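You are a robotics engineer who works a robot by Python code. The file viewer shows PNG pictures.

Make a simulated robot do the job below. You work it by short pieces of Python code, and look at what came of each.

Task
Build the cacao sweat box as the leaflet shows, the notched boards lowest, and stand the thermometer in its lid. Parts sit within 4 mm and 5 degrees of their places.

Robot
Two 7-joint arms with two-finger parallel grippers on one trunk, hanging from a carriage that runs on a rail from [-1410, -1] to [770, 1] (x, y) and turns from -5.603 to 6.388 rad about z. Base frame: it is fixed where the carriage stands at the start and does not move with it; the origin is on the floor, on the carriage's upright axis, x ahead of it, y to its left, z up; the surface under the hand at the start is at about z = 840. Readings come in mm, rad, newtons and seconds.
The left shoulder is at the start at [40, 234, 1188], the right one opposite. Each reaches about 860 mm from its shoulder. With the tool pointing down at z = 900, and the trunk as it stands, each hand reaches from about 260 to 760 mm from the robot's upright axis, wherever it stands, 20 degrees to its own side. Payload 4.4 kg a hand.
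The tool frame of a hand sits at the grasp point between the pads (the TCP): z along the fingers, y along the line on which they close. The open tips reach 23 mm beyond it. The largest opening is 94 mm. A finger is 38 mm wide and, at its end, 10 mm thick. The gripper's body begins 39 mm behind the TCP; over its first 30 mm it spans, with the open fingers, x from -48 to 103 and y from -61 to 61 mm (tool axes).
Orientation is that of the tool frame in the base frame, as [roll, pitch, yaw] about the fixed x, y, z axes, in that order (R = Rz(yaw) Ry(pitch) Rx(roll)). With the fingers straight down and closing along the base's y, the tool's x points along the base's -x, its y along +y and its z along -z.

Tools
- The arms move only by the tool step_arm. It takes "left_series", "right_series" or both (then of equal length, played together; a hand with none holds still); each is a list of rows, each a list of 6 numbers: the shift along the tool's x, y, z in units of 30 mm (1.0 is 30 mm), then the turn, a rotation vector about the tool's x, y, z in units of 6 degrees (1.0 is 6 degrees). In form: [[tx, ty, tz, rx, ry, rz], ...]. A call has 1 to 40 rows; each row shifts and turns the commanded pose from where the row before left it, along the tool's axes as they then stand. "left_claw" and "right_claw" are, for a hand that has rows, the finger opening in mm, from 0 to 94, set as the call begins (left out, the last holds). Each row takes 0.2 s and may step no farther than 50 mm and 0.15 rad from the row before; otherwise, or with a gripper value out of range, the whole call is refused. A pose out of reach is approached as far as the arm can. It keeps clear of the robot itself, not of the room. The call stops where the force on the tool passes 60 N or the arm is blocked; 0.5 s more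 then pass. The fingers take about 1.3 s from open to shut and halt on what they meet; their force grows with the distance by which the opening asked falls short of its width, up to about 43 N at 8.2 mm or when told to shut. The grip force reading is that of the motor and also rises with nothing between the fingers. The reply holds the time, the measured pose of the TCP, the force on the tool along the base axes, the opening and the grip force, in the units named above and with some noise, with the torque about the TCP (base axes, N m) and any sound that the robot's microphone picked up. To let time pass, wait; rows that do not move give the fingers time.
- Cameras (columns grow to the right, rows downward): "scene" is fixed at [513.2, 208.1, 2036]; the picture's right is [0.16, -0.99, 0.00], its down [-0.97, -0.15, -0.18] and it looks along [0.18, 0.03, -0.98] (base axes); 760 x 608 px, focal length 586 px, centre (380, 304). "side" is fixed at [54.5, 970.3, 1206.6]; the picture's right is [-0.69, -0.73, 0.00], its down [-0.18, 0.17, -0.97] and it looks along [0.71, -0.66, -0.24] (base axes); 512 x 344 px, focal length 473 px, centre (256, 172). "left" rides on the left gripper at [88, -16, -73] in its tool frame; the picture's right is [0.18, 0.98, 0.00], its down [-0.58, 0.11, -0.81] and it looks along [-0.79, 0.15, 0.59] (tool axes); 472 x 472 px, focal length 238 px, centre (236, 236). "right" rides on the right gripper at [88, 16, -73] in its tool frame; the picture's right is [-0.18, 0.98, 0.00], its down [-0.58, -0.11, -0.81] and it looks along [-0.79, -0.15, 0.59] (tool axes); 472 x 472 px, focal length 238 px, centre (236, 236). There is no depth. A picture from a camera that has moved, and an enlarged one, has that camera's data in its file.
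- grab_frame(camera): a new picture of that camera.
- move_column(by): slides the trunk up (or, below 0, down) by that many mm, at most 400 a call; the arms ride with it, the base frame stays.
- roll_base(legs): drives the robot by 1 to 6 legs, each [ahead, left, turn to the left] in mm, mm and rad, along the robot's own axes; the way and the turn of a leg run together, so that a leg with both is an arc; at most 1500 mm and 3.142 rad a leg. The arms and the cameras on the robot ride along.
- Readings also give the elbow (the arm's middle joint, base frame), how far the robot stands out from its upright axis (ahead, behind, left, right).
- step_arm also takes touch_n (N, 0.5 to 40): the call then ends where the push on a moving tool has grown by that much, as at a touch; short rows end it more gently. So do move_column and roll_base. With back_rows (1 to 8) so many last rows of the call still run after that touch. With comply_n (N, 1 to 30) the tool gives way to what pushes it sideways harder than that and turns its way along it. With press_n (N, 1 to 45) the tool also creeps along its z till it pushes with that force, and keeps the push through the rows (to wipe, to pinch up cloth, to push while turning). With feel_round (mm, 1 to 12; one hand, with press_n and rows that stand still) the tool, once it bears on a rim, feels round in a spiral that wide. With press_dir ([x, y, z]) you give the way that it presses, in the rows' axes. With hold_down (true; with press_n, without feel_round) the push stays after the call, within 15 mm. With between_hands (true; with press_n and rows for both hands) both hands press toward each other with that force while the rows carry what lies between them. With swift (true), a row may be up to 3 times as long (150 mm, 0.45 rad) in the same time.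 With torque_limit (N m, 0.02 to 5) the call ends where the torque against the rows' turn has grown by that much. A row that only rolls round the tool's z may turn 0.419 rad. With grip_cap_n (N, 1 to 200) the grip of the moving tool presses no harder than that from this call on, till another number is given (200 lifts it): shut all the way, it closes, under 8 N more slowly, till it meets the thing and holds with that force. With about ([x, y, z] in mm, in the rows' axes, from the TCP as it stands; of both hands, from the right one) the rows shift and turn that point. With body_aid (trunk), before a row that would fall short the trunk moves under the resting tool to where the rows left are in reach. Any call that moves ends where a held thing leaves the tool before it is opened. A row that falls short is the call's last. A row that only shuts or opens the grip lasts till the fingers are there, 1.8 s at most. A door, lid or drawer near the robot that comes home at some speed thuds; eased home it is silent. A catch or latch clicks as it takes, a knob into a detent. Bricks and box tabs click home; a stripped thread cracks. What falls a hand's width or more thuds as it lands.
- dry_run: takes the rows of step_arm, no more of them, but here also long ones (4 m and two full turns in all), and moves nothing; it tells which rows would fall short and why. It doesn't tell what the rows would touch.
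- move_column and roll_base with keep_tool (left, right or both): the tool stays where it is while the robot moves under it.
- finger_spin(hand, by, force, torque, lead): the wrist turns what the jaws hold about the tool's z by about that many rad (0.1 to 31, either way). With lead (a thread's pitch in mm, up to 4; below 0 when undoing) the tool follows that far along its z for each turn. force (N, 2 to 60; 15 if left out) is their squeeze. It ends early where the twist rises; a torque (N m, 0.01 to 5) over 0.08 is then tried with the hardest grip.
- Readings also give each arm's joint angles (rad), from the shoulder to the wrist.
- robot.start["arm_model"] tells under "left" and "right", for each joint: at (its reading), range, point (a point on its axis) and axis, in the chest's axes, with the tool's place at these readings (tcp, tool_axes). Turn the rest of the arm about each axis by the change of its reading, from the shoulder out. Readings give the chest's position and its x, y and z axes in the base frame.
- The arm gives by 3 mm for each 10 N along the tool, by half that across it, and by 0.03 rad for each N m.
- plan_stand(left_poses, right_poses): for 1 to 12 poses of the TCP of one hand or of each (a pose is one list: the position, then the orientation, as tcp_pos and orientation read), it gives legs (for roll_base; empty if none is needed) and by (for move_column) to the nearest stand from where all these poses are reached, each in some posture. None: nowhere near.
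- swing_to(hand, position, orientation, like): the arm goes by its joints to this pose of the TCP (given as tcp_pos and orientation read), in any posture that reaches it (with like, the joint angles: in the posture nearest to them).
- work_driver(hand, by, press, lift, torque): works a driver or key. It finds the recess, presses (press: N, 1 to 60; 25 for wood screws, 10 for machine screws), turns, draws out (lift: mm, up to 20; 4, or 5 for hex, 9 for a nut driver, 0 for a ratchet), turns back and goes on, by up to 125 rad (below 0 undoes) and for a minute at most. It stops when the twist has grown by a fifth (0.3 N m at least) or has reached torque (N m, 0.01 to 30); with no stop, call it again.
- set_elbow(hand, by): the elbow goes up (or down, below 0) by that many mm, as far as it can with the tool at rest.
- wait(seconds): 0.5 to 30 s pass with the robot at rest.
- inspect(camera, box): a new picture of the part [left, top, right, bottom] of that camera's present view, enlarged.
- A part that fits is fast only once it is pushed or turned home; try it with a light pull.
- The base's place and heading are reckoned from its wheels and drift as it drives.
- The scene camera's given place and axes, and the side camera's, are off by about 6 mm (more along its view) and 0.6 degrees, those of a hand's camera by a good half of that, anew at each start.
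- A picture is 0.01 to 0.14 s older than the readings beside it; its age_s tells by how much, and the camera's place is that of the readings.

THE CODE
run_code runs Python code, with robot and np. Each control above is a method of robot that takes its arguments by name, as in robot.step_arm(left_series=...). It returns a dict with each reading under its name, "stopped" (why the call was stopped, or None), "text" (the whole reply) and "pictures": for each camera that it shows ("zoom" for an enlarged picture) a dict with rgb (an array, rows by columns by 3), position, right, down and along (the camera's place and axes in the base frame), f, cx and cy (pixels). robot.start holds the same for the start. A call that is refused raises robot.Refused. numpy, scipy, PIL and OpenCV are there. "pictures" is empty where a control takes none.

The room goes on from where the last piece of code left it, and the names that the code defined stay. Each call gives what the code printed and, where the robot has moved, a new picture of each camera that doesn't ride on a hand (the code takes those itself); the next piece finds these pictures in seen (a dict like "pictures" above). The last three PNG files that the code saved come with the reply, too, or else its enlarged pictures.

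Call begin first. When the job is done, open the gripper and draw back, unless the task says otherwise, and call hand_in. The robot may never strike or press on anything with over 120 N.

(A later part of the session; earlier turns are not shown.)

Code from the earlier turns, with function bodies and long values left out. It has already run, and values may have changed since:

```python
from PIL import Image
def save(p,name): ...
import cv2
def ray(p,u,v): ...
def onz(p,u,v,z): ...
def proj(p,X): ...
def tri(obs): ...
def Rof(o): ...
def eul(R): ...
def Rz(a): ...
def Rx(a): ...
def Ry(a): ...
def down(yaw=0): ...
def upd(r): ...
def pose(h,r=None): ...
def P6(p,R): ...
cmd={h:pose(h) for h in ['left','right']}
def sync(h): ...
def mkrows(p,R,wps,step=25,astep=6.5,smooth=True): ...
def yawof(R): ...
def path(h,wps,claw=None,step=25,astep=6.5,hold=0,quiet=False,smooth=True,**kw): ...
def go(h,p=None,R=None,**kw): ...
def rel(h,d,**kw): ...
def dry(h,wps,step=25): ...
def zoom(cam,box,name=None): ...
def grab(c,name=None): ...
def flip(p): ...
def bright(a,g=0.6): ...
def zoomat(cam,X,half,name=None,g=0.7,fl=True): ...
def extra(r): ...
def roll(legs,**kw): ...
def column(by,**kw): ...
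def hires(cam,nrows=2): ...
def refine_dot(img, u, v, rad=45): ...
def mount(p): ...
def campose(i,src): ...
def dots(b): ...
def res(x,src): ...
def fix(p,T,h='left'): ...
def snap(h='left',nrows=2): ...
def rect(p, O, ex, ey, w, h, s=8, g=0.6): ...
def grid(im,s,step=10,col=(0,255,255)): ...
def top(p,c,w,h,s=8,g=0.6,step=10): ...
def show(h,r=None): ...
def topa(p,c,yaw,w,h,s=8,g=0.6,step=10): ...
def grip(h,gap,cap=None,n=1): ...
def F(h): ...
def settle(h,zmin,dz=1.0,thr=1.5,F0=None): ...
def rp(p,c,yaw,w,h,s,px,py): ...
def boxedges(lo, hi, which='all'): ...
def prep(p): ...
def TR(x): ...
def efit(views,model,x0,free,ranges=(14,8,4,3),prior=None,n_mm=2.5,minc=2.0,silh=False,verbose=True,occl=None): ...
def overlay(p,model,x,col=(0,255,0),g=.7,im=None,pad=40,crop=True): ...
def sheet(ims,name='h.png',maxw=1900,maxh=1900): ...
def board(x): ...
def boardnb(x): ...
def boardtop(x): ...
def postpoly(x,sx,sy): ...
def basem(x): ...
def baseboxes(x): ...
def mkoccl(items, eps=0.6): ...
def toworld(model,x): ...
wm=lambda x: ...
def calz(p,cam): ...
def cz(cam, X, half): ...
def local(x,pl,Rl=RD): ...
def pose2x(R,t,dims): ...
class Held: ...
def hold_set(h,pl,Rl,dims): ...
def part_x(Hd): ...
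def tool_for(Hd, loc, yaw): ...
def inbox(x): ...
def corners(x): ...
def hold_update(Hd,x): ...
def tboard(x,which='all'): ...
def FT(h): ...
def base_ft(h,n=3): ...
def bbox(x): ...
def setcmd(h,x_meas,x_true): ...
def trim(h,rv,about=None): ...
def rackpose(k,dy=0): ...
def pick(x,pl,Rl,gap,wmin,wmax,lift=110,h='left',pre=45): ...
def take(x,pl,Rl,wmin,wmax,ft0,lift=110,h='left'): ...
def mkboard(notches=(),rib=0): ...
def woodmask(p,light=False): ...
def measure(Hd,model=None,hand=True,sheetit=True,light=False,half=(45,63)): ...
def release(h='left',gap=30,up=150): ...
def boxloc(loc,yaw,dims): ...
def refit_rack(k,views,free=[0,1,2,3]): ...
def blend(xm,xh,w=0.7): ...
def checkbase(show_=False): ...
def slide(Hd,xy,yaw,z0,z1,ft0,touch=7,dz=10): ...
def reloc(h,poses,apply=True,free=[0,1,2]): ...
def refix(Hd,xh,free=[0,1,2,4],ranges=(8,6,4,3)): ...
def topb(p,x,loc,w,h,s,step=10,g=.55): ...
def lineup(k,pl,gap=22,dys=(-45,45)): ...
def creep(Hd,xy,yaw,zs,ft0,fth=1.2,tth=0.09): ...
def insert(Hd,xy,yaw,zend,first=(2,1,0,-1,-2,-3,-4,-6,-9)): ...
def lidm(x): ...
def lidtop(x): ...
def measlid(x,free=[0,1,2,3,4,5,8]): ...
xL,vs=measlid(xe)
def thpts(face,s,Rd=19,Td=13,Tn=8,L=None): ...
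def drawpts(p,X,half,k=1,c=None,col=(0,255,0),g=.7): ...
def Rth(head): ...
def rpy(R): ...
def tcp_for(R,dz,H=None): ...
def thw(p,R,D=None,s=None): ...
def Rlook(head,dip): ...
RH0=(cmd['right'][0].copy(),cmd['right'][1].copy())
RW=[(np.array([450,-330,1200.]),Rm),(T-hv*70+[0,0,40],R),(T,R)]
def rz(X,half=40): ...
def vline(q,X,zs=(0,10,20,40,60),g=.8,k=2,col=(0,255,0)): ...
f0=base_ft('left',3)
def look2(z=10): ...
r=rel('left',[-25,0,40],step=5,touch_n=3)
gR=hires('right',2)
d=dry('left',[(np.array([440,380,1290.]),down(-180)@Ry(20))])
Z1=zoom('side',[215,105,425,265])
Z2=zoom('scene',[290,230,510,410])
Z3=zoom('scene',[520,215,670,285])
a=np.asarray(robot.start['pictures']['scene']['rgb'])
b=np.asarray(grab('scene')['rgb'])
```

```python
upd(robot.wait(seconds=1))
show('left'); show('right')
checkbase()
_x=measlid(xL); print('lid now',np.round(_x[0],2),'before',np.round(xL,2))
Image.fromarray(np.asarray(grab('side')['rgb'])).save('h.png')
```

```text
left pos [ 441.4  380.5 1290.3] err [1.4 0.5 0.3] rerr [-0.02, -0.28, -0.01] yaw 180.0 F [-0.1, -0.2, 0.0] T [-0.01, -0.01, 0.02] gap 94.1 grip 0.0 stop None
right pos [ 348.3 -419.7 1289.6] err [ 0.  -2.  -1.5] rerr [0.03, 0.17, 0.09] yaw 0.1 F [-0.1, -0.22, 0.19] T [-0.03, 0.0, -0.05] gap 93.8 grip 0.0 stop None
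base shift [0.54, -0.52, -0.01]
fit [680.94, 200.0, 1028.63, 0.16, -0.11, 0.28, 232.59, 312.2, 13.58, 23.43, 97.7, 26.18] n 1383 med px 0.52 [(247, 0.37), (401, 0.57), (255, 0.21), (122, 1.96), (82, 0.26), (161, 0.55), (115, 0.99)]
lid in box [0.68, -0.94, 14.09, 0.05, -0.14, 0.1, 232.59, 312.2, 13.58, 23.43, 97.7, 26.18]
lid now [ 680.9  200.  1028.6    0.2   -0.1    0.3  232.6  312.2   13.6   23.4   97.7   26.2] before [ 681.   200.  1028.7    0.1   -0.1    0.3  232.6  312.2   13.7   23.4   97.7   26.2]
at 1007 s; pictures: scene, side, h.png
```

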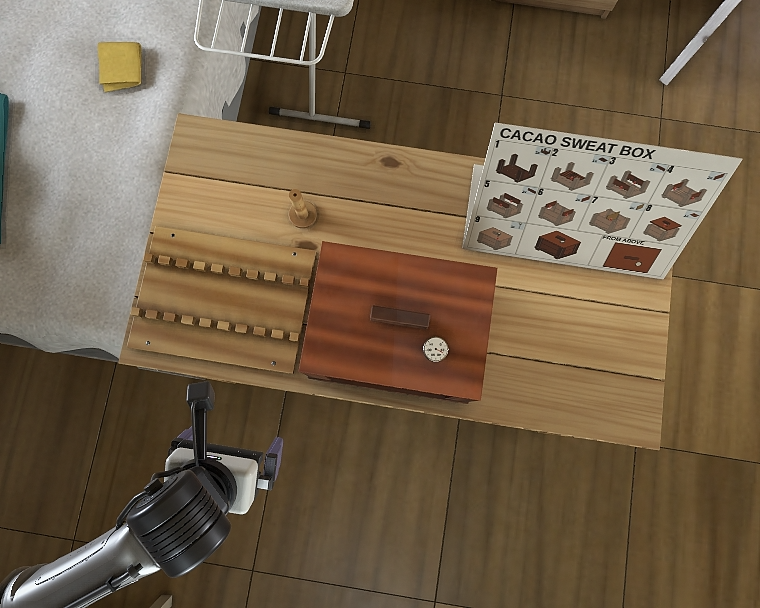

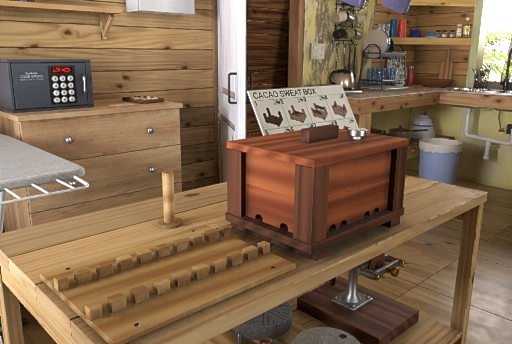

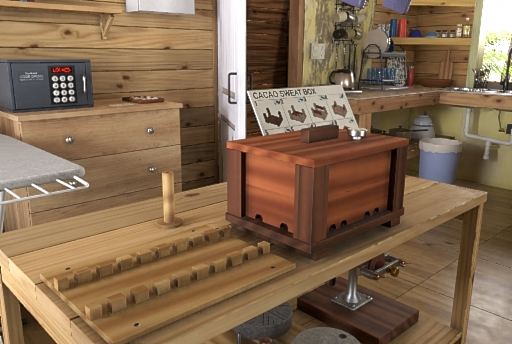

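Request:
hand_in()

```text
Handed in.
```

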